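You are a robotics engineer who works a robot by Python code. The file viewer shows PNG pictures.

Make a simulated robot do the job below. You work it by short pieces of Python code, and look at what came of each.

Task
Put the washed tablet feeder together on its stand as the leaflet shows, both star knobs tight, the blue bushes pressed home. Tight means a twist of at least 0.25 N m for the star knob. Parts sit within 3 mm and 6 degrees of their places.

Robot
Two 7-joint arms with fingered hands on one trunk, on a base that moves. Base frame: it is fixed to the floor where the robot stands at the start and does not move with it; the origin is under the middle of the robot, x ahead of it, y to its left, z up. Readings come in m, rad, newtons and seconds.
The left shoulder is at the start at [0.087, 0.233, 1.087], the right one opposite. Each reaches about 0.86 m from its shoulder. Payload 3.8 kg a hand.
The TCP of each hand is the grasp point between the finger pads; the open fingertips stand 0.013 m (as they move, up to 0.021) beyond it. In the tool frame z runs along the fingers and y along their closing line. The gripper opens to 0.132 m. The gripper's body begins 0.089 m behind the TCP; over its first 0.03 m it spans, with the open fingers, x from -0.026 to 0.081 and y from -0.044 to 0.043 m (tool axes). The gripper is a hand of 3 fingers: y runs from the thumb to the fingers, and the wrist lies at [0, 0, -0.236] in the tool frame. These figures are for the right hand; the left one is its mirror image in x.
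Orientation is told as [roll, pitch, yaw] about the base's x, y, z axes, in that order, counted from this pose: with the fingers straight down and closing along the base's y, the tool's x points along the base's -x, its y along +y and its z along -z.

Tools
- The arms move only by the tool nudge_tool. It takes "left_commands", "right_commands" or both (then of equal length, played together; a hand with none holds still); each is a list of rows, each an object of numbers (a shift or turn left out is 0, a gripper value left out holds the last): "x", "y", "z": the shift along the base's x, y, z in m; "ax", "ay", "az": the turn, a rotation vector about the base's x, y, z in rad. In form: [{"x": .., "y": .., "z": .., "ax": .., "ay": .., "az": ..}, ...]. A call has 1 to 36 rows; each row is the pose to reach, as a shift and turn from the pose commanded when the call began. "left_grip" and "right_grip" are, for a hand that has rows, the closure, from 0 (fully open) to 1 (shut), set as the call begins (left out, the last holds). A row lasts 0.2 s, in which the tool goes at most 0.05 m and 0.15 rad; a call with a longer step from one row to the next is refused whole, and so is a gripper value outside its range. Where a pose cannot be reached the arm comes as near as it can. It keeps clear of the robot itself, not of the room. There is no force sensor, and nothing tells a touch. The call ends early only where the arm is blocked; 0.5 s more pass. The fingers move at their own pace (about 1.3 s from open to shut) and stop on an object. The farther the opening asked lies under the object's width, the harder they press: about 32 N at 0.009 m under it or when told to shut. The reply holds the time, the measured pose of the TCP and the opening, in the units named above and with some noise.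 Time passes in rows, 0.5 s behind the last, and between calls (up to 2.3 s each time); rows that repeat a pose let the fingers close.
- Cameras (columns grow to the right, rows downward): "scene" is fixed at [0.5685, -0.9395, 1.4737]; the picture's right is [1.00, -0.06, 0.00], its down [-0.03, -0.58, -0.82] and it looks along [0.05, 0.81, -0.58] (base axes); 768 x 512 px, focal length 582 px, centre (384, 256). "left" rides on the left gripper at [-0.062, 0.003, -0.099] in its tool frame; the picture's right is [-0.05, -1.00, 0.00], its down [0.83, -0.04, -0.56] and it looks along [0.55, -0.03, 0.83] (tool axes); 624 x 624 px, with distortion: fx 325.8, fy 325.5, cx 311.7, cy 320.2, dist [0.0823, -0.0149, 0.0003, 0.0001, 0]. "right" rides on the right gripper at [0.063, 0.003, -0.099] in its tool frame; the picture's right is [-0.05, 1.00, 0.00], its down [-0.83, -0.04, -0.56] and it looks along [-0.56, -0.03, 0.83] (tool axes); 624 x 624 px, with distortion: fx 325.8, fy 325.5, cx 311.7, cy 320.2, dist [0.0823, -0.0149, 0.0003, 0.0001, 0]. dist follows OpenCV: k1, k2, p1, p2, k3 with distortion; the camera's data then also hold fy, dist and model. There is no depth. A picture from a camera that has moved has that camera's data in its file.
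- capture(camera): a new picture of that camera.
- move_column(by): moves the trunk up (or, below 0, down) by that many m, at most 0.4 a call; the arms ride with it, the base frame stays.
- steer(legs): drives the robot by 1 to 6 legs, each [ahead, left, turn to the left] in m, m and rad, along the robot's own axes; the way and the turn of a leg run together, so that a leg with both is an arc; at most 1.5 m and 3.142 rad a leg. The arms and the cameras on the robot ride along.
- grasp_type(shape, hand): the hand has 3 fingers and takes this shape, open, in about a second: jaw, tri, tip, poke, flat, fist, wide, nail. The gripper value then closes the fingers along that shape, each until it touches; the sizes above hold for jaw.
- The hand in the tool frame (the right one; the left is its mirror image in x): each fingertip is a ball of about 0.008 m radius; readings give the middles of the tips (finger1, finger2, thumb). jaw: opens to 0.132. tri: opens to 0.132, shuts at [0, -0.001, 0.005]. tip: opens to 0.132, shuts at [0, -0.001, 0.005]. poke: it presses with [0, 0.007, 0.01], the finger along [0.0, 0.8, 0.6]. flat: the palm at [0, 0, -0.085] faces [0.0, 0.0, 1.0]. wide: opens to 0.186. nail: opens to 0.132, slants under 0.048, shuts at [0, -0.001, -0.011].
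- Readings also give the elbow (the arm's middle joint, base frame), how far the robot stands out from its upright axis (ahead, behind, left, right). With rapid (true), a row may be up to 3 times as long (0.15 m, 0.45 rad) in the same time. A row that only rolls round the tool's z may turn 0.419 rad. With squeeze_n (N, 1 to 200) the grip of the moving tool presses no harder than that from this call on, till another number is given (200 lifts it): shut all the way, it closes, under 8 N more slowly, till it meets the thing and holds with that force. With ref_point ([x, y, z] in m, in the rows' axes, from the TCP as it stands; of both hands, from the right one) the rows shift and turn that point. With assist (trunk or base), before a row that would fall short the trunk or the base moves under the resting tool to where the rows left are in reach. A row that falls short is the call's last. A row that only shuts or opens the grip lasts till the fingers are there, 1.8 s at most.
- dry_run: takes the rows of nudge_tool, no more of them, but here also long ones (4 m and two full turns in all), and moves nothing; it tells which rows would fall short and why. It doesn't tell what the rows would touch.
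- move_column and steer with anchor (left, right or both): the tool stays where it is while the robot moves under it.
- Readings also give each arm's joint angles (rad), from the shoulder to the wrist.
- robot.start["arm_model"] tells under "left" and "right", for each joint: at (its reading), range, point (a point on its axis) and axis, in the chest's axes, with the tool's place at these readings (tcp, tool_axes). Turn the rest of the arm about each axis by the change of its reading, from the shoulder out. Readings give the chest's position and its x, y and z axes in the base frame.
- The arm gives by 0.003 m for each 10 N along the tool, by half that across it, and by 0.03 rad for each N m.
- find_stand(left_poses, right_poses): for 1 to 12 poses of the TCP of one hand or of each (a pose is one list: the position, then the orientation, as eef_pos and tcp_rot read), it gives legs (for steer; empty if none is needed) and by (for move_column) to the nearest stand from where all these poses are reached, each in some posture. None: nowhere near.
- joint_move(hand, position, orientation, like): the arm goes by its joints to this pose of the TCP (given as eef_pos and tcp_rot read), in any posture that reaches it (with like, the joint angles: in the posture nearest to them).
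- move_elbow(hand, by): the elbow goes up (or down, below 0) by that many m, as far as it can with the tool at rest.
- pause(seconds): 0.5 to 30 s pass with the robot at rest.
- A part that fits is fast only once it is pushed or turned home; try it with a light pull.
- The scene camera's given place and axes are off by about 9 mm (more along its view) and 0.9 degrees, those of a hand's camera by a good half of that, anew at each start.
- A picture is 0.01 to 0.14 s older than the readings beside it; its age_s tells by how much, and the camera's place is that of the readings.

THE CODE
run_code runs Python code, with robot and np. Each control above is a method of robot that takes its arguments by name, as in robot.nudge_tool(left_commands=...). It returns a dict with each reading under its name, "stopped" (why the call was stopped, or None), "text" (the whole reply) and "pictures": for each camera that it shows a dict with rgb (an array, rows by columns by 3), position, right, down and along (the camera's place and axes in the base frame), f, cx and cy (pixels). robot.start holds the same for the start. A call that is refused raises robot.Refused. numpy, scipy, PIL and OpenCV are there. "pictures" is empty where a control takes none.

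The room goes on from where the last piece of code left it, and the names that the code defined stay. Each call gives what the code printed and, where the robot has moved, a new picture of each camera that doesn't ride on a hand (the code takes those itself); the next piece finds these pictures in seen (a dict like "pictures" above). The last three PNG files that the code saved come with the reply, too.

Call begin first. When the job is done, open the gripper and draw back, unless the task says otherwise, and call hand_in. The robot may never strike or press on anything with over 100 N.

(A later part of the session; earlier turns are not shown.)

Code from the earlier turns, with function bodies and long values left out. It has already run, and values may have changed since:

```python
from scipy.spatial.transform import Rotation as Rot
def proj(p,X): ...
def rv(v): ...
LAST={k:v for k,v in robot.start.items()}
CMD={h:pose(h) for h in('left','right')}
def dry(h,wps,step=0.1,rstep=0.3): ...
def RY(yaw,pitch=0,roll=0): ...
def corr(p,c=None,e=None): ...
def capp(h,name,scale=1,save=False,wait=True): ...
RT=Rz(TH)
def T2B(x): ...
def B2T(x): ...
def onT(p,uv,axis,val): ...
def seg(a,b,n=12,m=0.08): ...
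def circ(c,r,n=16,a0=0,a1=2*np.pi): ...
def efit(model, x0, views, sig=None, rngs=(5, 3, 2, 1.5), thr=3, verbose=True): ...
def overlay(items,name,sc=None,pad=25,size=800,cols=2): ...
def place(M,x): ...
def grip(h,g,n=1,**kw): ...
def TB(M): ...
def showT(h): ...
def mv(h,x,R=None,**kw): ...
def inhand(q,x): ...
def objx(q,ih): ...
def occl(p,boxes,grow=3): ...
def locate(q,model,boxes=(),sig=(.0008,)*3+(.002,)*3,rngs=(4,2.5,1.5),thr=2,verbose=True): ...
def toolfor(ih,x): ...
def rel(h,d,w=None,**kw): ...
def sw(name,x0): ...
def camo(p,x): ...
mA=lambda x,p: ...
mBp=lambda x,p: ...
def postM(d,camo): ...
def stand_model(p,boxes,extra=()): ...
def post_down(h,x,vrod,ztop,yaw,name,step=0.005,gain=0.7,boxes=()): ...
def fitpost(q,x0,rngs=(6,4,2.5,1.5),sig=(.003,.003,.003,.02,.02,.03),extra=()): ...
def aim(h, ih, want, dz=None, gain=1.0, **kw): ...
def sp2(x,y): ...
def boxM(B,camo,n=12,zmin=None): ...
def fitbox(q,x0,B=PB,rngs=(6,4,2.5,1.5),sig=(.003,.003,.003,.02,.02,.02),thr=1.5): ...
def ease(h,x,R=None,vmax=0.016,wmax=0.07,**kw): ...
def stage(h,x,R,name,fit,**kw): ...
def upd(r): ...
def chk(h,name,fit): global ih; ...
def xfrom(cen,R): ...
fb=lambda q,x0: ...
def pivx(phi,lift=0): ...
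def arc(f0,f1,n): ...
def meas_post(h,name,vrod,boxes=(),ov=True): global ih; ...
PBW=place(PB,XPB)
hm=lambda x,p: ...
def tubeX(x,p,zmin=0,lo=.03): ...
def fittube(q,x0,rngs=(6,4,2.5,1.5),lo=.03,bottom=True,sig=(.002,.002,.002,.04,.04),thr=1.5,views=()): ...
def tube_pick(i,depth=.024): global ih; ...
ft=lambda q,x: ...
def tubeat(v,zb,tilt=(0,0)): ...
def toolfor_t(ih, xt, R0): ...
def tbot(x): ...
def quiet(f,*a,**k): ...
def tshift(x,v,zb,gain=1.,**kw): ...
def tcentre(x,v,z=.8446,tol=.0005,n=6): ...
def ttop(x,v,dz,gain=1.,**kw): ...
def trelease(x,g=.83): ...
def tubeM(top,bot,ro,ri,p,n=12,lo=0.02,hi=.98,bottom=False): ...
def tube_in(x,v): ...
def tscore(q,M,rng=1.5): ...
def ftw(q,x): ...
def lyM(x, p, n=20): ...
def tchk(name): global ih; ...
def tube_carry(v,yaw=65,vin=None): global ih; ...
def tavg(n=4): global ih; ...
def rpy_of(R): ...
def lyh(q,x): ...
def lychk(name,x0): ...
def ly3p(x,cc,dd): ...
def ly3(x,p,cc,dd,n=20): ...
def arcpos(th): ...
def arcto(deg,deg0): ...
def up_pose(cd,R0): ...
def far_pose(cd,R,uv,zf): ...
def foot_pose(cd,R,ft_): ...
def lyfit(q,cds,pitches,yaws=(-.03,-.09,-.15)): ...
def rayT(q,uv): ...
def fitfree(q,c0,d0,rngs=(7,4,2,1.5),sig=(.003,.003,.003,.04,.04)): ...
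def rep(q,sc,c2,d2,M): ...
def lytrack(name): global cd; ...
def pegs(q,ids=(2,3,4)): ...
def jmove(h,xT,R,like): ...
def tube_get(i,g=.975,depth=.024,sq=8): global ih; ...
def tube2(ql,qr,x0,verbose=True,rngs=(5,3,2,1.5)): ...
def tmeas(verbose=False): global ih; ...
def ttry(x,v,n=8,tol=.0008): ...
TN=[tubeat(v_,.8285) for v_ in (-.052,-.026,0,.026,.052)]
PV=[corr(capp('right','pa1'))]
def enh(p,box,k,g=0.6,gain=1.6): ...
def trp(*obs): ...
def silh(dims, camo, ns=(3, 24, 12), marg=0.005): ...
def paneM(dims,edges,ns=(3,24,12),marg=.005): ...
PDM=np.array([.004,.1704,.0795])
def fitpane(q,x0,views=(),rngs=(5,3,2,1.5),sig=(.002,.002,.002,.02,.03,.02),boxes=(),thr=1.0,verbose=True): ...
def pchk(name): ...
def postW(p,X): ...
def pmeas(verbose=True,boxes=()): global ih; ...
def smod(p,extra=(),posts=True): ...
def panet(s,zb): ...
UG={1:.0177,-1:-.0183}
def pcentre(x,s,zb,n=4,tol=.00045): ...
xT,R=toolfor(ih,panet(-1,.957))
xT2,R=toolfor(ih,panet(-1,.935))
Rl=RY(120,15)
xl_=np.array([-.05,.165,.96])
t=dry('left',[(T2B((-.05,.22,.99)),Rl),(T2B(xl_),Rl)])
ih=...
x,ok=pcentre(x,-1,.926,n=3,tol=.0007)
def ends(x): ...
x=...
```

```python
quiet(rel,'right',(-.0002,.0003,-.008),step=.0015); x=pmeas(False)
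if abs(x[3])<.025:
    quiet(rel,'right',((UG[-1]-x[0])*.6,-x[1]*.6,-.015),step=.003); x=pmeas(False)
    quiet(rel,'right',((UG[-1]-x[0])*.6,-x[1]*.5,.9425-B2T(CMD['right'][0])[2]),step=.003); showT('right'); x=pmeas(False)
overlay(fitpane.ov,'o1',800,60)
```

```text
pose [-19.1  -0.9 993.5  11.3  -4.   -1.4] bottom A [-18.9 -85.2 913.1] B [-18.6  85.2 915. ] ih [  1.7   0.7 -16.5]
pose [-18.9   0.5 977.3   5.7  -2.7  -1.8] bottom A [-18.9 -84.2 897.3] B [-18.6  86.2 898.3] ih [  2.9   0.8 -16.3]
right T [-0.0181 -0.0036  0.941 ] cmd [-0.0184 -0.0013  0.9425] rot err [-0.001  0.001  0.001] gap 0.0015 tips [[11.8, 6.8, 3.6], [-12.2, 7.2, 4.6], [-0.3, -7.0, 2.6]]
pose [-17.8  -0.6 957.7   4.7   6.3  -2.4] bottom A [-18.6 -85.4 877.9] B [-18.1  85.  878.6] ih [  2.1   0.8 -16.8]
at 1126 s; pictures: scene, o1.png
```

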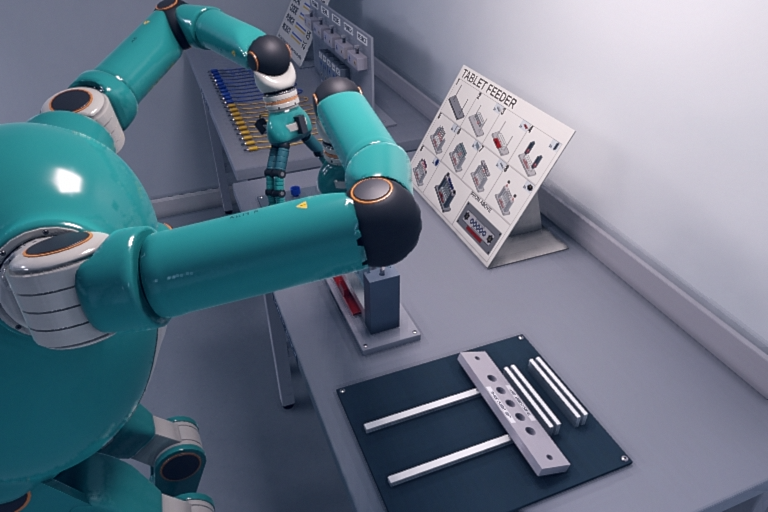

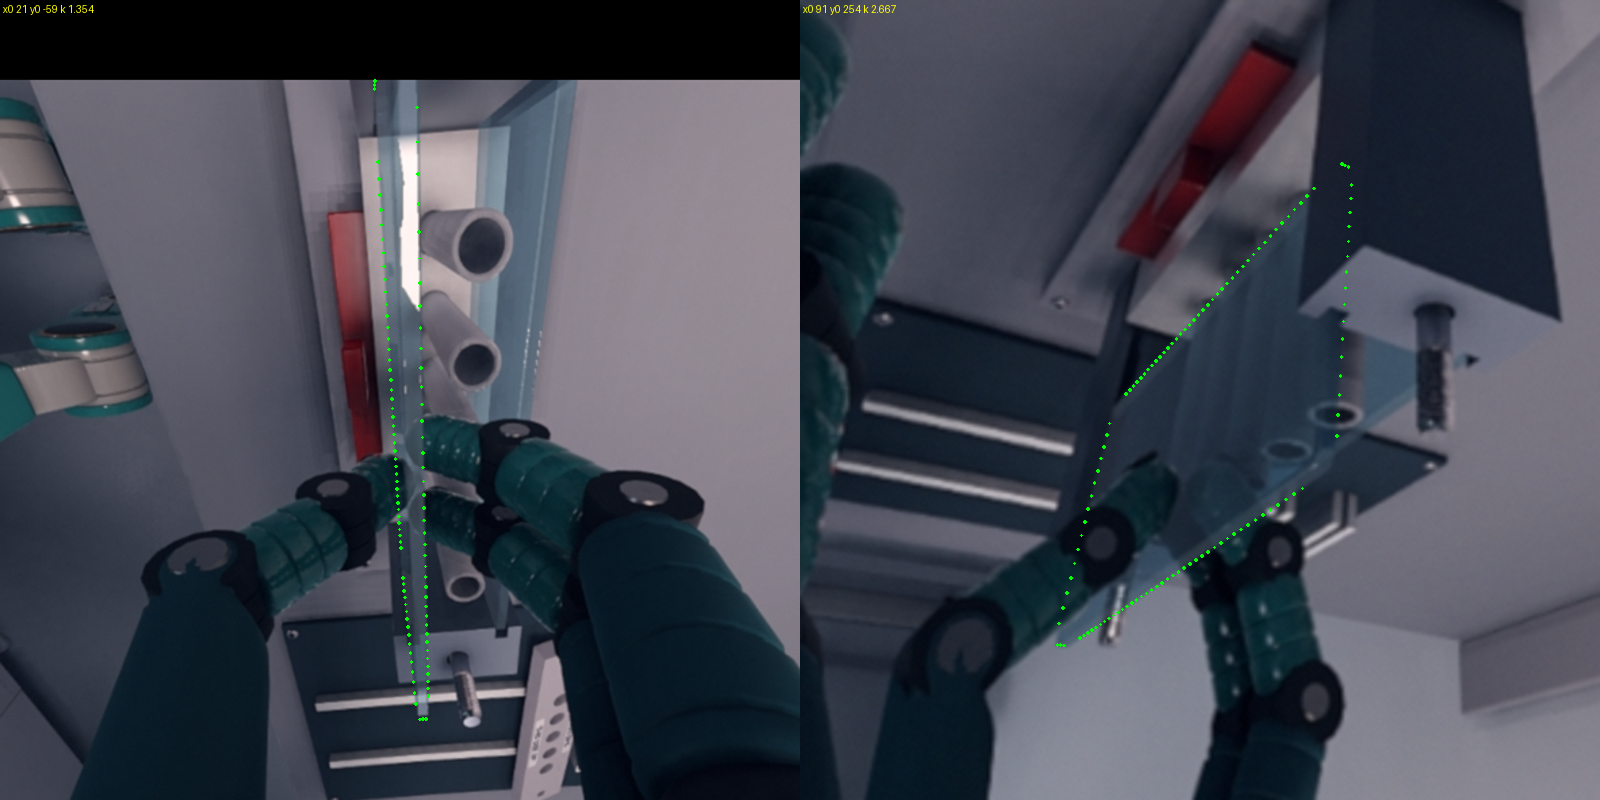

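```python
quiet(rel,'right',(0,0,.001))
grip('right',.94,n=3,squeeze_n=200); r=robot.pause(seconds=1); upd(r); print(LAST['right_finger_gap'])
c=B2T(CMD['right'][0]); ease('right',(c[0],c[1],.99),RY(-90),vmax=.015); quiet(ease,'right',(0,c[1],.99),grip=.3); r=robot.pause(seconds=.8); upd(r)
qr=corr(capp('right','pe2')); ql=corr(capp('left','pe2l'))
a=locate(qr,smod,sig=(.001,)*3+(.003,)*3,rngs=(5,3,2,1.5)); b=locate(ql,smod,sig=(.001,)*3+(.003,)*3,rngs=(5,3,2,1.5))
xP2=fitpane(a,panet(-1,.8435),[b],boxes=[PBW],sig=(.001,.001,.002,.01,.01,.005))
overlay(fitpane.ov,'o1',800,60)
for t in TN:
    m=lambda x,p: TB(np.vstack([circ(x,.0053,12),circ(x,.007,14)]))
    efit(m,t[:3],[a,b],sig=(.002,.002,.001),rngs=(4,2,1.5),thr=2)
```

```text
0.0072
right T [-0.0167 -0.0003  0.9882] cmd [-0.0184 -0.0013  0.99  ] rot err [0.003 0.002 0.004] gap 0.0072 tips [[11.6, 11.9, 5.3], [-11.7, 12.2, 5.3], [-0.6, -13.4, 4.3]]
loc n 256 med 0.15 e [-0.3 -0.6 -0.6  3.1 -0.9  2.2] sd [0.17 0.39 0.27 1.99 0.69 0.47]
loc n 270 med 0.26 e [-0.7  0.2  1.   0.1  0.2  0.8] sd [0.26 0.18 0.22 0.76 1.04 0.71]
n 195 med 0.13 in 0.95 x mm [-18.5   0.5 923.3   2.   -1.7  -1.9] sd [0.04 0.26 0.08 1.72 0.78 0.57]
n 51 med 0.42 in 0.67 x mm [  0.6 -51.5 930.2] sd [0.12 0.23 0.22]
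n 51 med 0.56 in 0.51 x mm [  0.5 -25.5 930. ] sd [0.11 0.18 0.24]
n 49 med 0.48 in 0.57 x mm [  0.7   0.4 929.8] sd [0.1  0.13 0.17]
n 49 med 0.32 in 0.63 x mm [  0.7  26.3 930. ] sd [0.07 0.09 0.2 ]
n 52 med 0.39 in 0.62 x mm [  1.   51.8 929.1] sd [0.08 0.06 0.12]
at 1133 s; pictures: scene, o1.png
```

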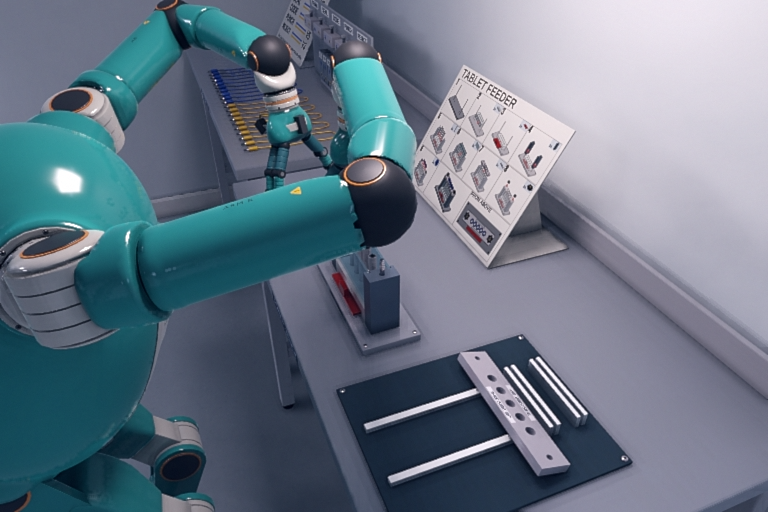

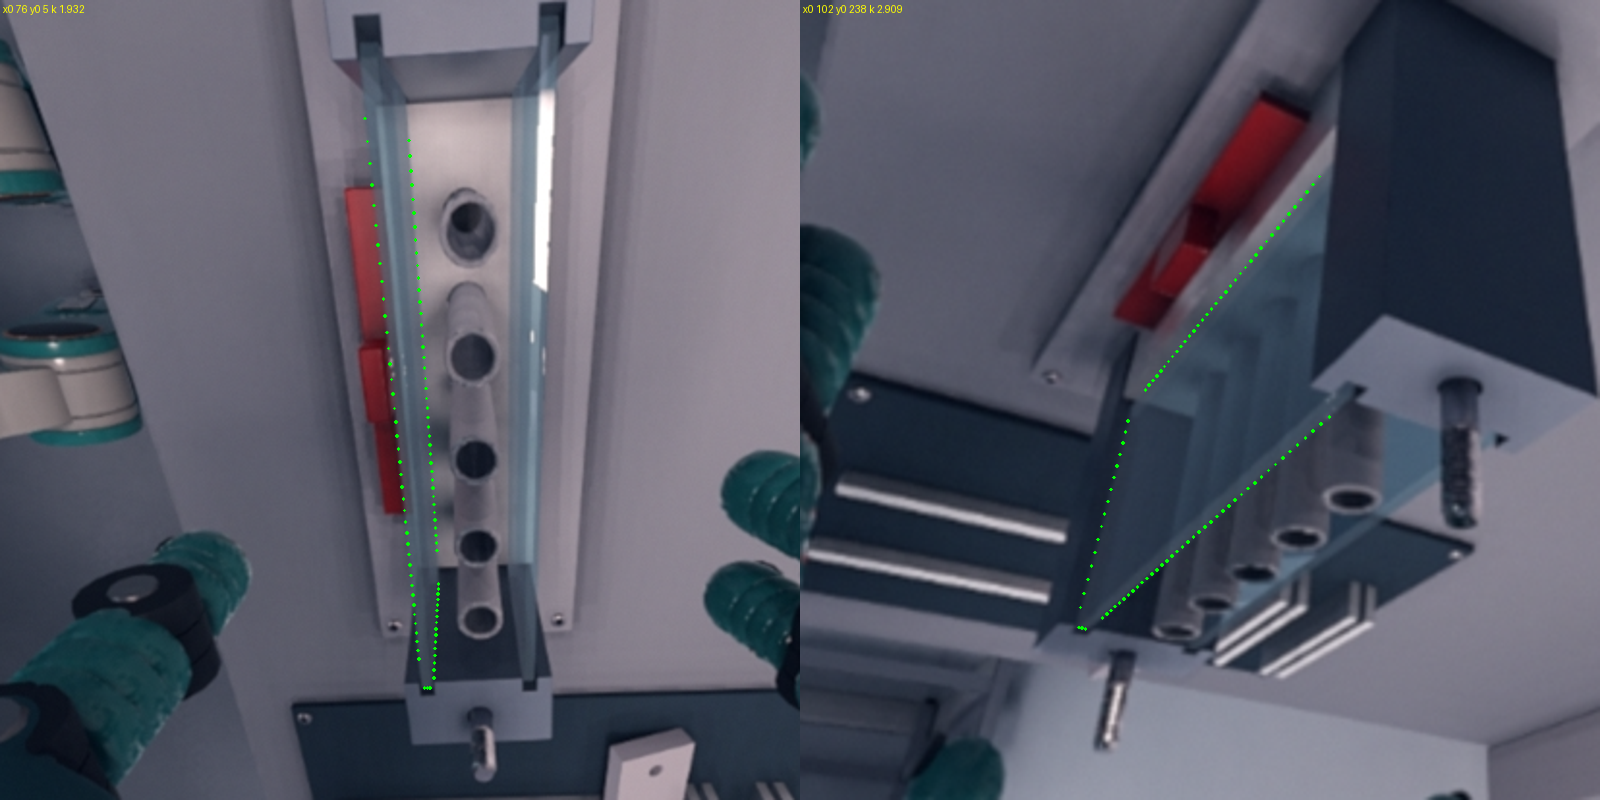

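```python
quiet(ease,'left',(.0,.24,1.02),RY(90,10),vmax=.03,wmax=.12)
def plateM(d,co,holes=True,bottom=True):
    W,L,H,r1,r2,pr=d; Ls=[seg((s*W/2,-L/2,0),(s*W/2,L/2,0),24,.04) for s in (1,-1)]+[seg((-W/2,s*L/2,0),(W/2,s*L/2,0),8,.12) for s in (1,-1)]
    if holes: Ls+=[circ((0,s*pr,0),r1,12) for s in (1,-1)]+[circ((0,.026*i,0),r2,12) for i in range(-2,3)]
    if bottom and co is not None:
        for s in (1,-1):
            if co[0]*s>W/2+.015: Ls.append(seg((s*W/2,-L/2,-H),(s*W/2,L/2,-H),20,.04))
            if co[1]*s>L/2+.015: Ls.append(seg((-W/2,s*L/2,-H),(W/2,s*L/2,-H),8,.12))
    return np.vstack(Ls)
x0=np.array([.1035,-.3327,.827,0,.31,0]); d0=np.array([.048,.224,.014,.0045,.0073,.097])
CO={id(p):camo(p,x0) for p in PV}
m=lambda x,p: place(plateM(x[6:],CO[id(p)]*[1,1,1]),x[:6])
n0={id(p):len(m(np.r_[x0,d0],p)) for p in PV}
xx=efit(m,np.r_[x0,d0],PV,sig=(.002,)*3+(.02,.05,.02)+(.001,.002,.001,.0005,.0005,.001),rngs=(5,3,2,1.5),thr=2)
XTP=xx[:6]; TPD=xx[6:]
overlay([(p,m(xx,p)) for p in PV],'o1',600,10)
print('rail ends')
print(trp((PV[2],(2,885-624)),(PV[3],(667-624,948-624))))
for z in (.8145,.8165,.8185):
    print(z,[np.round(onT(PV[0],uv,2,z),4) for uv in [(253,185),(266,185),(363,178),(376,178)]],np.round(onT(PV[2],(100,754-624),2,z),4),np.round(onT(PV[2],(100,769-624),2,z),4))
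```

```text
n 621 med 0.24 in 0.91 x mm [ 103.5 -332.6  826.1   -0.9  322.5   -5.    48.5  225.2   13.4    4.5    7.5   97.3] sd [0.02 0.04 0.06 0.78 2.97 0.4  0.08 0.18 0.09 0.05 0.03 0.08]
rail ends
(array([-0.0975, -0.369 ,  0.8165]), np.float64(0.2))
0.8145 [array([ 0.073 , -0.3806,  0.8145]), array([ 0.0734, -0.3698,  0.8145]), array([ 0.0723, -0.2895,  0.8145]), array([ 0.073 , -0.2788,  0.8145])] [ 0.0159 -0.2808  0.8145] [ 0.0121 -0.2894  0.8145]
0.8165 [array([ 0.0726, -0.3802,  0.8165]), array([ 0.0731, -0.3695,  0.8165]), array([ 0.072 , -0.2897,  0.8165]), array([ 0.0726, -0.2792,  0.8165])] [ 0.017  -0.2807  0.8165] [ 0.0132 -0.2892  0.8165]
0.8185 [array([ 0.0722, -0.3799,  0.8185]), array([ 0.0727, -0.3692,  0.8185]), array([ 0.0716, -0.29  ,  0.8185]), array([ 0.0723, -0.2795,  0.8185])] [ 0.018  -0.2806  0.8185] [ 0.0143 -0.289   0.8185]
at 1135 s; pictures: scene, o1.png
```

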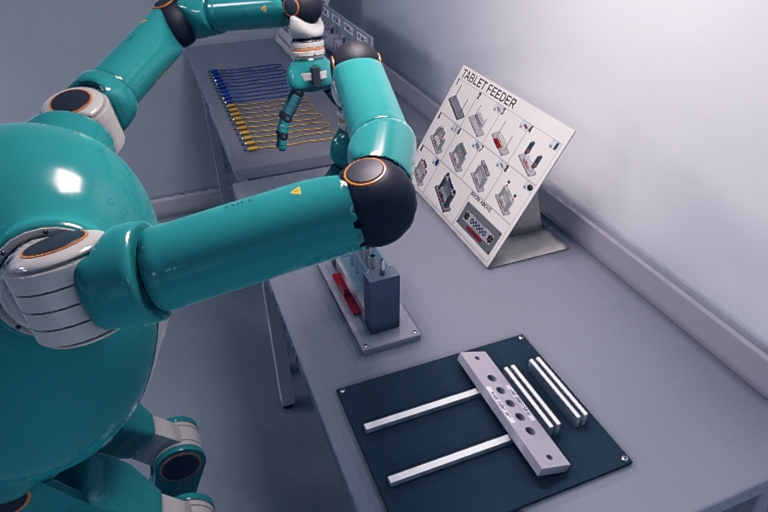

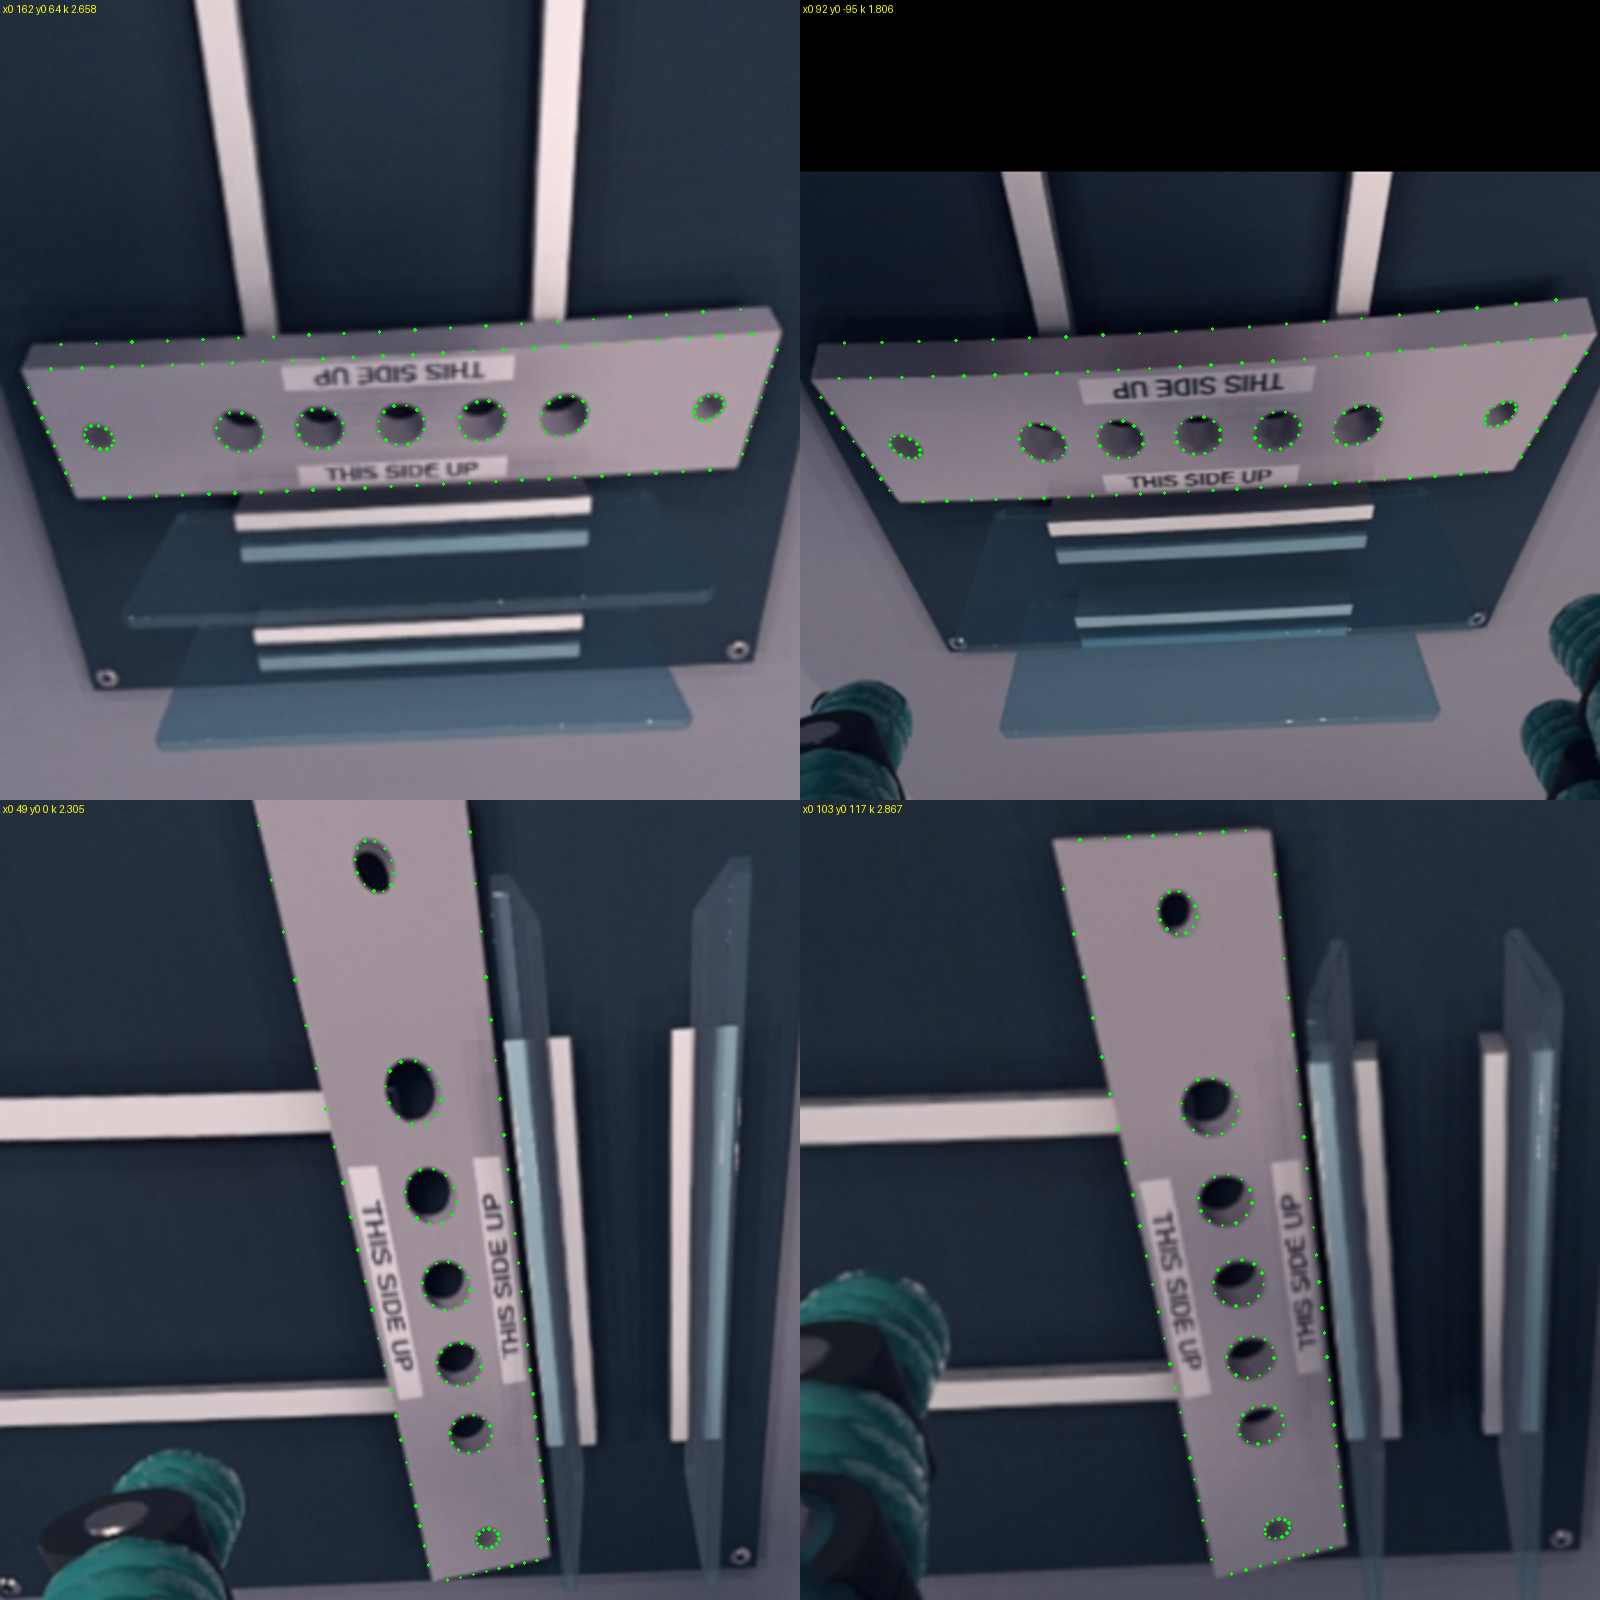

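```python
TPD=np.array([.0485,.2250,.0137,.0045,.0074,.0972])
def fitplate(q,x0,views=(),rngs=(5,3,2,1.5),sig=(.002,)*3+(.03,.05,.02),boxes=(),verbose=True,thr=2):
    VV=[q]+list(views); MM={}
    for p in VV:
        M=plateM(TPD,camo(p,x0))
        if camo(p,x0)[2]<.01: M=M[:64]
        Wd=place(M,x0); mk=occl(p,boxes,2) if len(boxes) else np.zeros((624,624),bool); uv=np.clip(np.round(proj(p,Wd[:,:3])).astype(int),0,623)
        MM[id(p)]=M[~mk[uv[:,1],uv[:,0]]]
    x=efit(lambda x,p: place(MM[id(p)],x),x0,VV,sig=sig,rngs=rngs,thr=thr,verbose=verbose); fitplate.ov=[(p,place(MM[id(p)],x)) for p in VV]; return x
def tiltv(a): return rv(RT@np.array([0,a,0]))
Rg=tiltv(np.radians(13))@RY(-90); g0=np.array([.1027,-.251,.8262]); up=np.array([np.sin(.227),0,np.cos(.227)])
print(dry('right',[(T2B((.08,-.2,.98)),RY(-90)),(T2B(g0+up*.05),Rg),(T2B(g0),Rg)])[:150])
quiet(ease,'right',(.08,-.2,.98),RY(-90),vmax=.04,grip=.57)
ease('right',g0+up*.03,Rg,vmax=.025); r=robot.pause(seconds=.6); upd(r)
q=corr(capp('right','tp1')); x=fitplate(q,XTP); ih=inhand(q,x); print(ih[0])
overlay(fitplate.ov,'o1',800,60)
```

```text
every row is in reach
right fingertips at the last pose, as now bent (base frame): [[0.801, -0.282, 0.808], [0.808, -0.305, 0.808], [0.703, -0.325, 0.
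right T [ 0.1088 -0.2499  0.855 ] cmd [ 0.1095 -0.251   0.8554] rot err [-0.001  0.003  0.001] gap 0.0566 tips [[12.3, 36.3, 5.3], [-12.5, 35.9, 4.4], [0.2, -37.5, 3.9]]
n 156 med 0.15 in 0.97 x mm [ 103.3 -333.   825.7   -1.1  311.8   -5.7] sd [0.05 0.07 0.11 1.13 6.91 0.51]
[-0.0828  0.0005  0.0304]
at 1141 s; pictures: scene, o1.png
```

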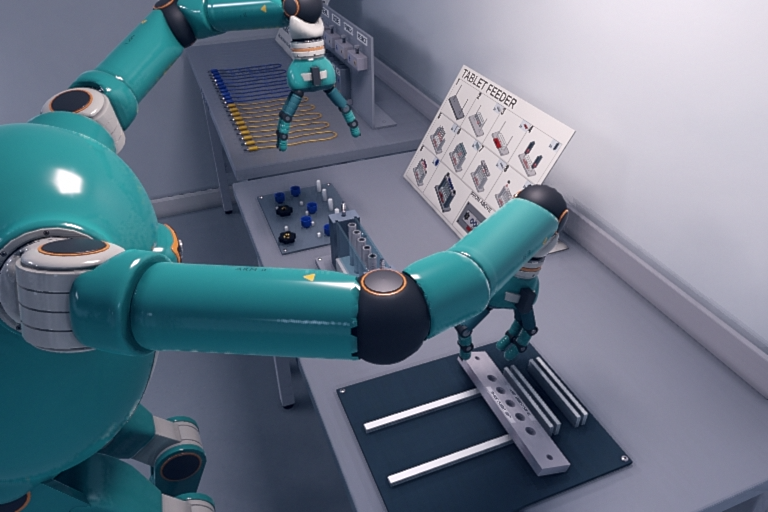

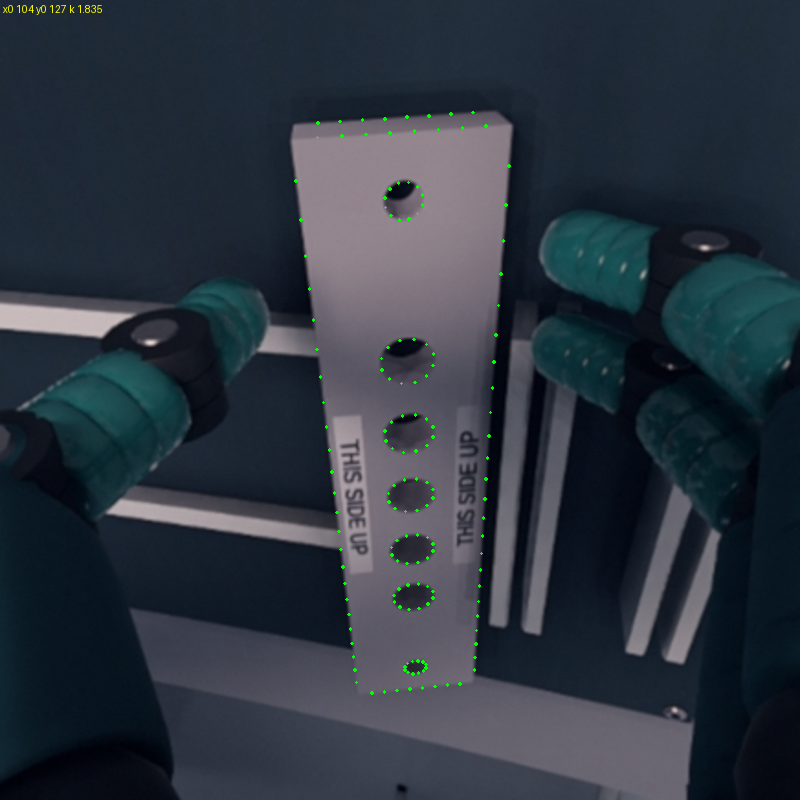

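```python
print('rack end',onT(q,(390,312),2,.827))
mv('right',g0+up*.003+[.0005,0,0],step=.005); r=robot.pause(seconds=.5); upd(r)
for k in range(3):
    q=corr(capp('right','tp1')); x=fitplate(q,x,verbose=False,sig=(.002,.002,.002,.003,.005,.005)); i2=inhand(q,x); print(np.round(i2[0]*1000,1))
    if k and ih[0][2]-i2[0][2]<.0006: ih=i2; break
    ih=i2; mv('right',B2T(CMD['right'][0])-up*.0016,step=.001); r=robot.pause(seconds=.5); upd(r)
grip('right',1,squeeze_n=200); r=robot.pause(seconds=.8); upd(r); showT('right')
q=corr(capp('right','tp2')); x=fitplate(q,x); ih=inhand(q,x); print(np.round(ih[0]*1000,1))
overlay(fitplate.ov,'o1',800,60)
```

```text
rack end [ 0.1343 -0.2702  0.827 ]
right T [ 0.1056 -0.2522  0.828 ] cmd [ 0.1039 -0.251   0.8291] rot err [-0.002  0.001  0.003] gap 0.0567 tips [[12.3, 36.3, 5.3], [-12.5, 35.9, 4.4], [0.2, -37.5, 3.9]]
[-81.6  -0.1   2.9]
right T [ 0.1056 -0.2506  0.8271] cmd [ 0.1035 -0.251   0.8276] rot err [-0.004 -0.004  0.003] gap 0.0567 tips [[12.3, 36.3, 5.3], [-11.8, 35.6, 5.2], [0.2, -37.5, 3.9]]
[-81.9  -0.7   2.3]
right T [ 0.1044 -0.2511  0.8275] cmd [ 0.1035 -0.251   0.8276] rot err [-0.004  0.     0.003] gap 0.0431 tips [[11.7, 30.6, 5.4], [-11.8, 29.4, 4.5], [-0.5, -29.1, 3.5]]
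n 151 med 0.21 in 0.93 x mm [ 104.  -333.3  826.1    0.1  311.1   -2. ] sd [0.05 0.06 0.09 0.93 6.04 0.5 ]
[-82.3   0.3   0.8]
at 1148 s; pictures: scene, o1.png
```

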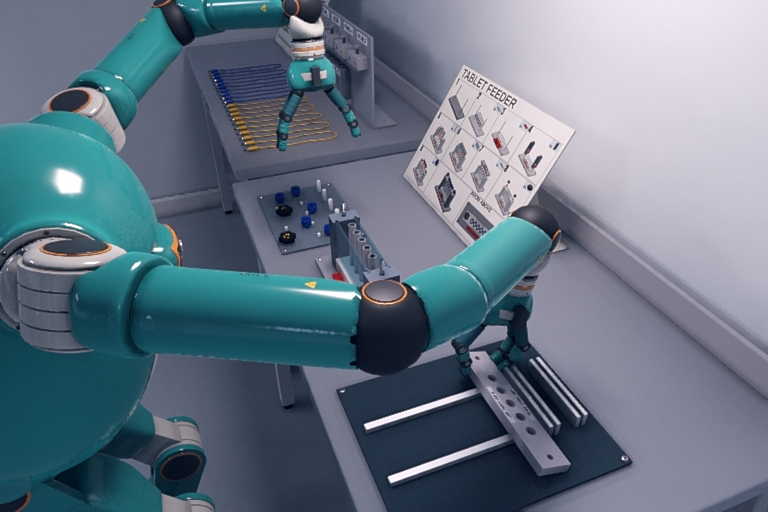

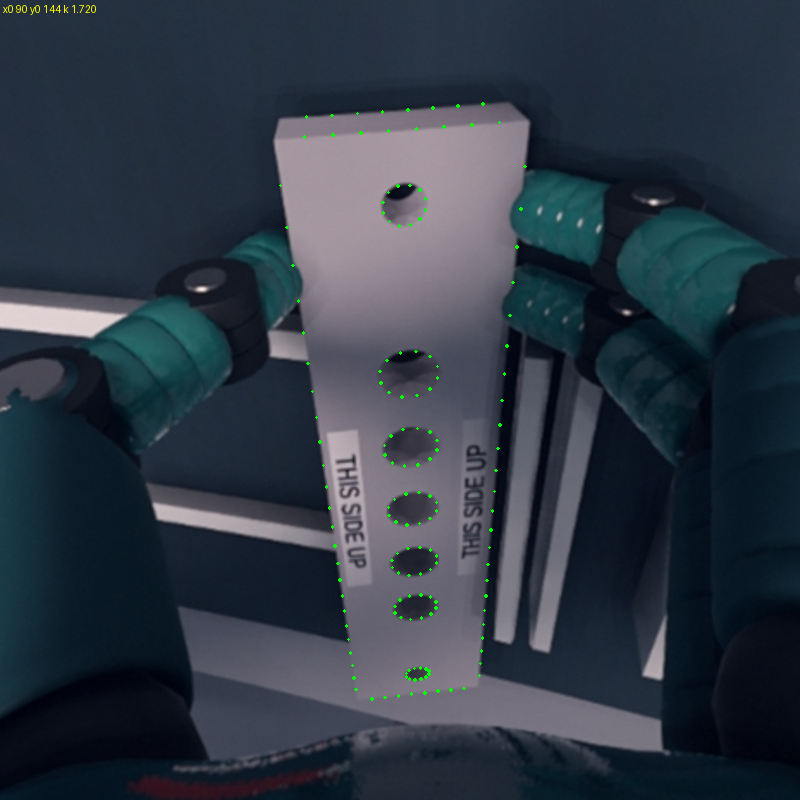

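```python
def about(h,pt,w,d=(0,0,0),**kw):
    Rw=rv(np.array(w,float)); c=B2T(CMD[h][0]); return quiet(ease,h,np.array(pt)+Rw@(c-pt)+d,RT@Rw@RT.T@CMD[h][1],**kw)
def tpchk(name='tp2',**kw):
    global ih
    r=robot.pause(seconds=.5); upd(r); q=corr(capp('right',name)); x=fitplate(q,objx(q,ih),rngs=(9,6,4,2,1.5),verbose=False,**kw); i2=inhand(q,x)
    print('pose',np.round(x*1000,1),'ih',np.round(i2[0]*1000,1),'turned',np.round(Rot.from_matrix(i2[1]@ih[1].T).as_rotvec()*1000),'gap',LAST['right_finger_gap']); ih=i2; return x
piv=np.array([.091,0,.8165])
about('right',piv,(0,-.15,0),(0,0,.001),vmax=.003,wmax=.03); x=tpchk()
if x[4]<.22:
    about('right',piv,(0,-x[4],0),(0,0,.0005),vmax=.003,wmax=.03); x=tpchk()
overlay(fitplate.ov,'o1',800,60)
```

```text
pose [ 102.6 -334.1  827.2    7.9  166.9    3.8] ih [-82.3   0.6   1.4] turned [ 4.  6. -3.] gap 0.0434
pose [ 100.4 -333.9  829.1   10.4   -1.9   -1.9] ih [-82.4   0.4   1.6] turned [1. 2. 2.] gap 0.0434
at 1154 s; pictures: scene, o1.png
```

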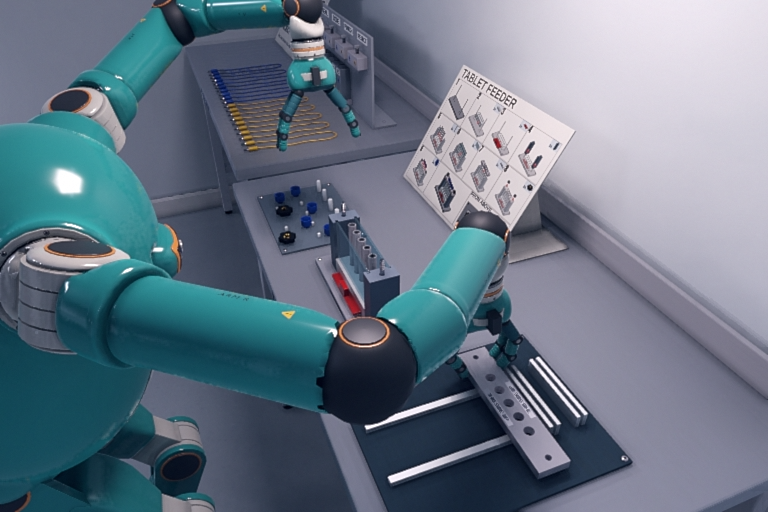

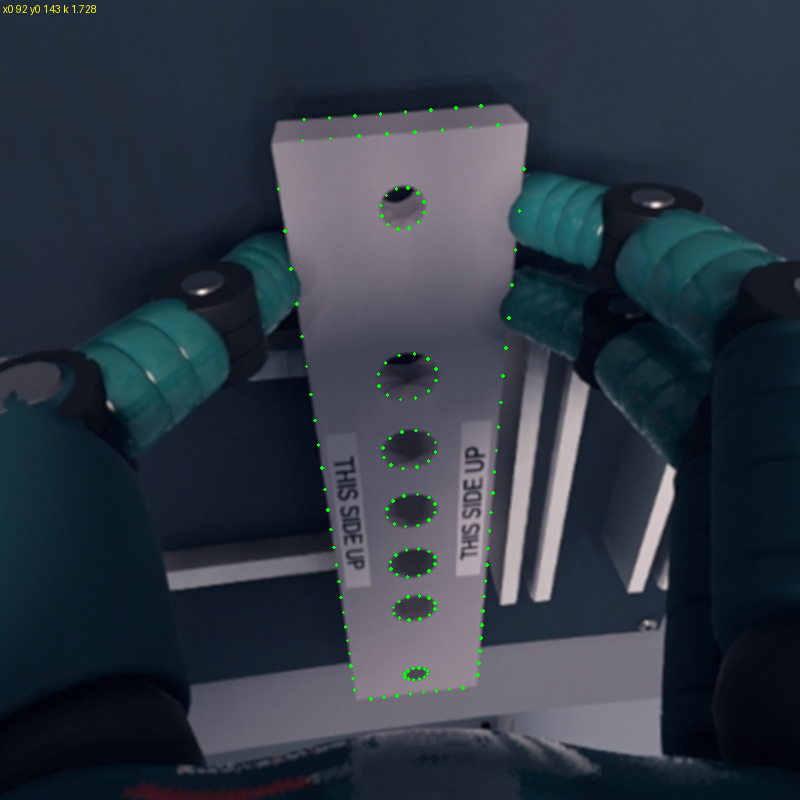

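```python
c=B2T(CMD['right'][0]); quiet(ease,'right',c+[-.025,0,0],vmax=.005); x=tpchk()
quiet(ease,'right',c+[-.055,0,0],vmax=.006); x=tpchk()
quiet(rel,'right',(0,0,-.0012)); x=tpchk()
grip('right',.52,n=3); r=robot.pause(seconds=.8); upd(r)
c=B2T(CMD['right'][0]); quiet(ease,'right',c+[0,0,.04],vmax=.012)
quiet(ease,'right',(x[0],x[1],.875),RY(-90),vmax=.025); r=robot.pause(seconds=.6); upd(r)
q=corr(capp('right','tp3')); x=fitplate(q,x*[1,1,1,0,0,1],rngs=(8,5,3,1.5)); XTP=x.copy(); ih=inhand(q,x); print(ih[0])
overlay(fitplate.ov,'o1',800,60)
```

```text
pose [  75.5 -333.1  829.9   19.9   -4.3    3.7] ih [-82.4   0.8   2.4] turned [-2. 11. -4.] gap 0.0434
pose [  46.3 -333.8  829.1   11.8   -2.6    6.3] ih [-82.4   0.9   1.7] turned [ 1. -8. -3.] gap 0.0435
pose [  46.4 -333.7  829.2    0.7   -3.6    4.7] ih [-82.3   0.9   0.8] turned [ -2. -11.   0.] gap 0.0435
n 123 med 0.22 in 0.94 x mm [  47.3 -332.9  828.1    1.3    4.     5.3] sd [ 0.05  0.09  0.22  2.18 12.11  0.67]
[0.0017 0.0001 0.0461]
at 1168 s; pictures: scene, o1.png
```

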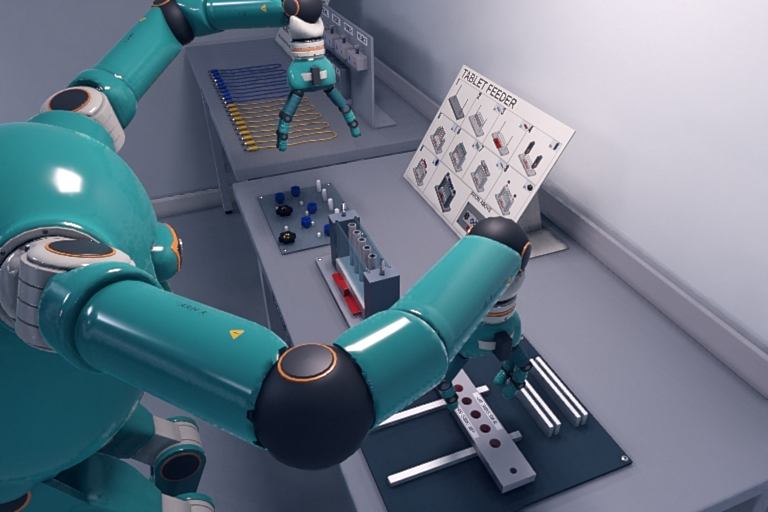

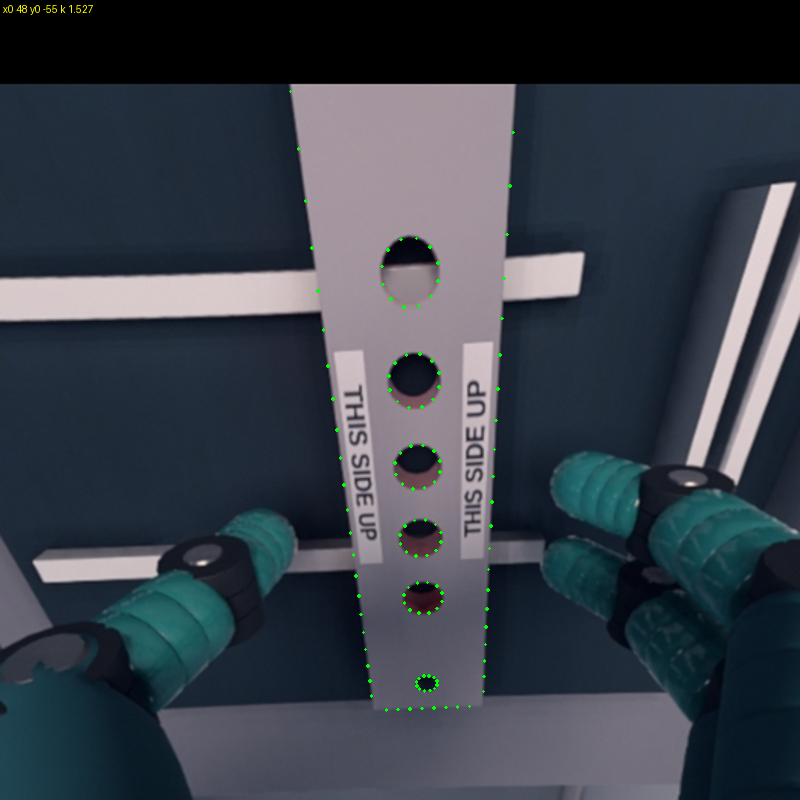

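```python
Rg=rv(RT@np.array([0,0,x[5]]))@RY(-90); g0=np.array([x[0]+.0005,x[1],.824])
grip('right',.55,n=2); ease('right',g0+[0,0,.006],Rg,vmax=.01); r=robot.pause(seconds=.6); upd(r)
q=corr(capp('right','tp3')); x=fitplate(q,x,sig=(.002,.002,.001,.003,.003,.005)); ih=inhand(q,x); print(ih[0])
aim('right',ih,(0,-.0004,-.0045),step=.002); r=robot.pause(seconds=.6); upd(r)
q=corr(capp('right','tp3')); x=fitplate(q,x,sig=(.002,.002,.001,.003,.003,.005)); ih=inhand(q,x); print(ih[0])
grip('right',1,squeeze_n=200); x=tpchk(sig=(.002,.002,.002,.01,.01,.01)); print(LAST['right_fingertips'])
quiet(ease,'right',B2T(CMD['right'][0])+[0,0,.012],vmax=.004); x=tpchk(sig=(.002,.002,.002,.02,.02,.01))
overlay(fitplate.ov,'o1',800,60)
```

```text
right T [ 0.049  -0.3326  0.8301] cmd [ 0.0478 -0.3329  0.83  ] rot err [-0.003  0.001  0.003] gap 0.0593 tips [[12.2, 38.8, 5.4], [-11.6, 38.0, 5.4], [0.5, -38.8, 4.0]]
n 119 med 0.19 in 0.79 x mm [  47.  -333.6  828.8   -0.6    3.9    4.5] sd [0.03 0.07 0.09 0.97 2.79 0.44]
[-0.0009 -0.0017  0.0006]
right T [ 0.0475 -0.334   0.8234] cmd [ 0.0465 -0.3338  0.8249] rot err [-0.003  0.001  0.003] gap 0.0593 tips [[12.2, 38.8, 5.4], [-11.6, 38.0, 5.4], [0.5, -38.8, 4.0]]
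n 118 med 0.29 in 0.79 x mm [  47.2 -333.2  828.3   -0.9    3.9    4.5] sd [0.03 0.09 0.09 1.01 2.85 0.5 ]
[ 0.0009  0.0004 -0.0041]
pose [  47.2 -332.9  828.1   -1.5    2.2    3.4] ih [ 0.8  0.4 -4.6] turned [-2. -0. -0.] gap 0.0428
[[0.0116, 0.0299, 0.0052], [-0.0124, 0.0288, 0.0047], [0.0, -0.029, 0.0027]]
pose [  47.2 -333.3  840.2    0.6    8.     4.5] ih [ 0.8  0.4 -4.4] turned [ 5.  1. -0.] gap 0.0428
at 1179 s; pictures: scene, o1.png
```

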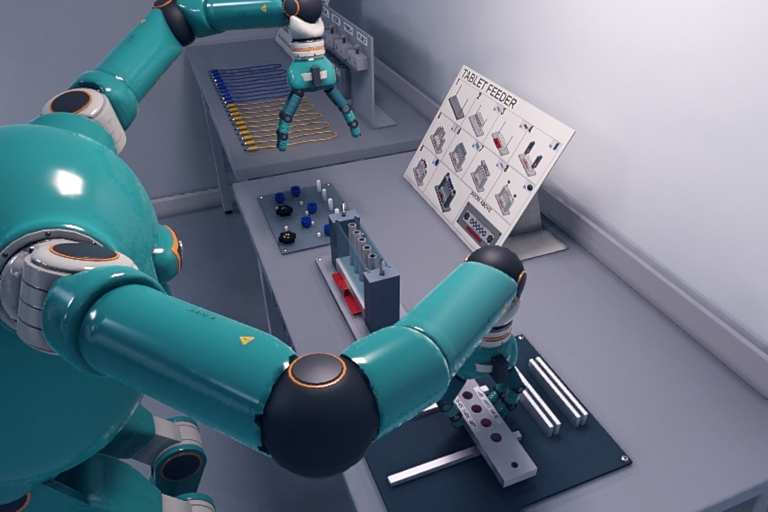

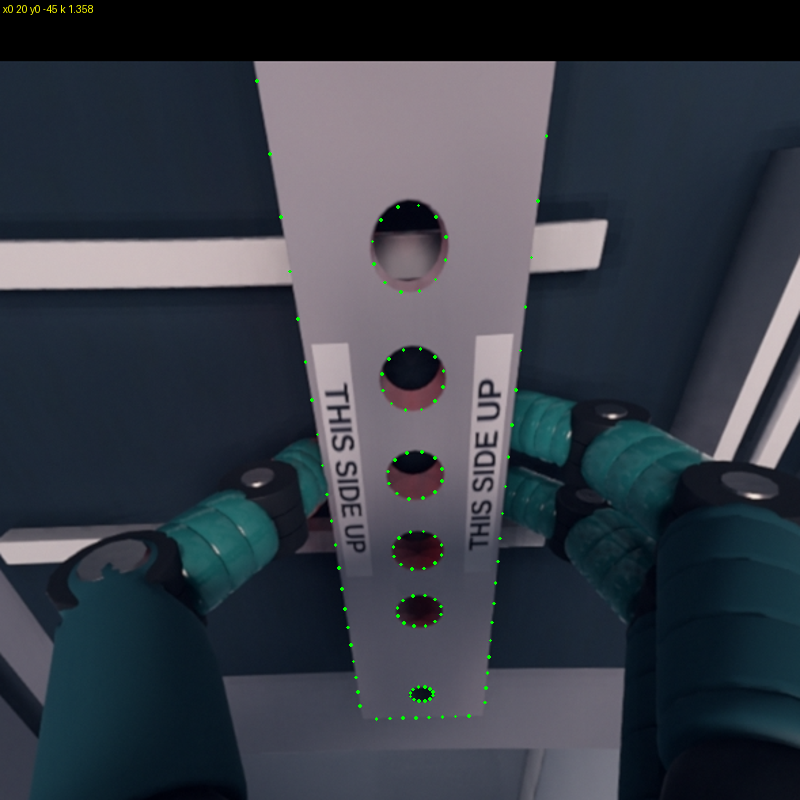

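```python
def tpstage(xx,R=None,vm=.015):
    z0=ih[0].copy(); quiet(ease,'right',xx,R,vmax=vm); x=tpchk(sig=(.002,.002,.003,.02,.02,.01))
    if np.linalg.norm(ih[0]-z0)>.0015 or LAST['right_finger_gap']<.035: overlay(fitplate.ov,'o1',800,60); raise Exception('slipped')
    return x
x=tpstage((.047,-.333,.865),vm=.008)
x=tpstage((.047,-.333,.895),vm=.008)
x=tpstage((.105,-.27,.87),RY(-90),vm=.015)
x=tpstage((.11,-.13,.87),vm=.02)
x=tpstage((.11,0,.87),vm=.02)
x=tpstage((.105,0,.974),vm=.018)
overlay(fitplate.ov,'o1',800,60)
```

```text
pose [  47.9 -333.8  868.8    0.4   12.1    4.8] ih [ 0.8  0.4 -4.4] turned [5. 0. 0.] gap 0.0428
pose [  47.8 -334.   899.1   -0.    19.7    4.1] ih [ 0.8  0.5 -4.4] turned [ 8. -0.  0.] gap 0.0428
pose [ 104.9 -269.9  873.7   -0.5    7.6   -3.2] ih [ 0.8  0.4 -4.3] turned [-13.  -1.  -0.] gap 0.0428
pose [ 109.8 -129.8  873.4   -2.3    7.1   -2.9] ih [ 0.7  0.4 -4.1] turned [-1. -1. -0.] gap 0.0428
pose [110.4  -0.1 873.7  -2.1   5.3  -3.8] ih [ 0.7  0.4 -4.1] turned [-1.  0. -0.] gap 0.0428
pose [106.1   1.2 977.2  -1.5   7.6  -3.2] ih [ 0.7  0.4 -4. ] turned [ 2. -0.  0.] gap 0.0428
at 1199 s; pictures: scene, o1.png
```

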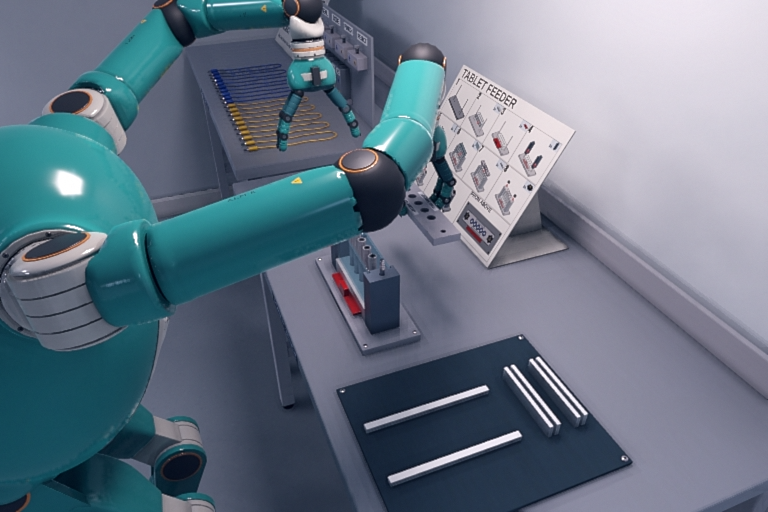

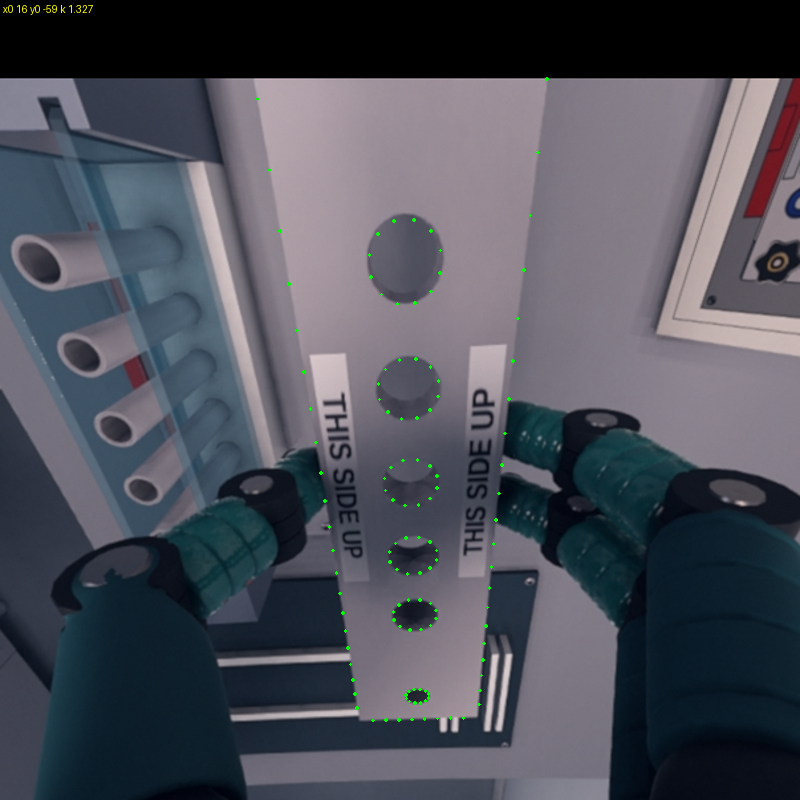

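```python
def platet(zb,rx=0): return np.array([-.0002,0,zb+TPD[2],rx,0,0])
xT,R=toolfor(ih,platet(.962)); x=tpstage(xT,R,vm=.014)
Rl=RY(125,18); xl_=np.array([-.055,.175,.945])
t=dry('left',[(T2B((-.055,.23,.99)),Rl),(T2B(xl_),Rl)]); print(t[:100])
quiet(ease,'left',(-.055,.23,.99),Rl,vmax=.03,wmax=.12); ease('left',xl_,vmax=.02)
def boxP(x): return place(np.array([[sx*TPD[0]/2,sy*TPD[1]/2,z,0,0,1] for sx in(1,-1) for sy in(1,-1) for z in(0,-TPD[2])]),x)
def tpmeas(verbose=False,name='tpl'):
    global ih
    x0=quiet(tpchk,sig=(.002,.002,.003,.02,.02,.01)); ql=corr(capp('left',name)); bx=[boxP(x0)]
    b=locate(ql,lambda p: smod(p,bx),sig=(.001,)*3+(.003,)*3,rngs=(5,3,2,1.5),verbose=verbose); Mb=locate.M
    x=fitplate(b,x0,sig=(.001,.001,.0007,.004,.008,.005),rngs=(5,3,2,1.5),verbose=verbose); tpmeas.ov=[(b,np.vstack([Mb,fitplate.ov[0][1]]))]; tpmeas.b=b
    R=rv(x[3:6]); A=x[:3]+R@[0,-TPD[5],-TPD[2]]; B=x[:3]+R@[0,TPD[5],-TPD[2]]
    print('arm',np.round(x0*1000,1),'seen',np.round(x*1000,1),'holes A',np.round(A*1000,1),'B',np.round(B*1000,1),'ih',np.round(ih[0]*1000,1)); return x,A,B
x,A,B=tpmeas(True)
overlay(tpmeas.ov,'o1',1000,10)
```

```text
pose [  0.6  -1.  974.6   2.5  -1.8  -2.5] ih [ 0.7  0.4 -4. ] turned [ 1.  0. -0.] gap 0.0427
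every row is in reach
left fingertips at the last pose, as now bent (base frame): [[0.425, -0.002, 0
left T [-0.0535  0.1759  0.9462] cmd [-0.055  0.175  0.945] rot err [ 0.007 -0.001 -0.003] gap 0.1314 tips [[-12.1, 74.6, 4.9], [11.5, 74.2, 5.4], [-0.9, -75.0, 4.1]]
loc n 244 med 0.28 e [ 0.1 -0.1  0.2  0.8 -0.7  1. ] sd [0.28 0.19 0.21 0.7  1.28 0.85]
n 143 med 0.17 in 0.9 x mm [  0.8  -1.6 975.5   7.7  -3.9  -1. ] sd [0.24 0.46 0.08 0.68 1.91 2.19]
arm [  0.6  -1.1 974.6   2.9  -0.4  -2.6] seen [  0.8  -1.6 975.5   7.7  -3.9  -1. ] holes A [  0.7 -98.7 961. ] B [  0.9  95.7 962.5] ih [ 0.7  0.4 -4. ]
at 1208 s; pictures: scene, o1.png
```

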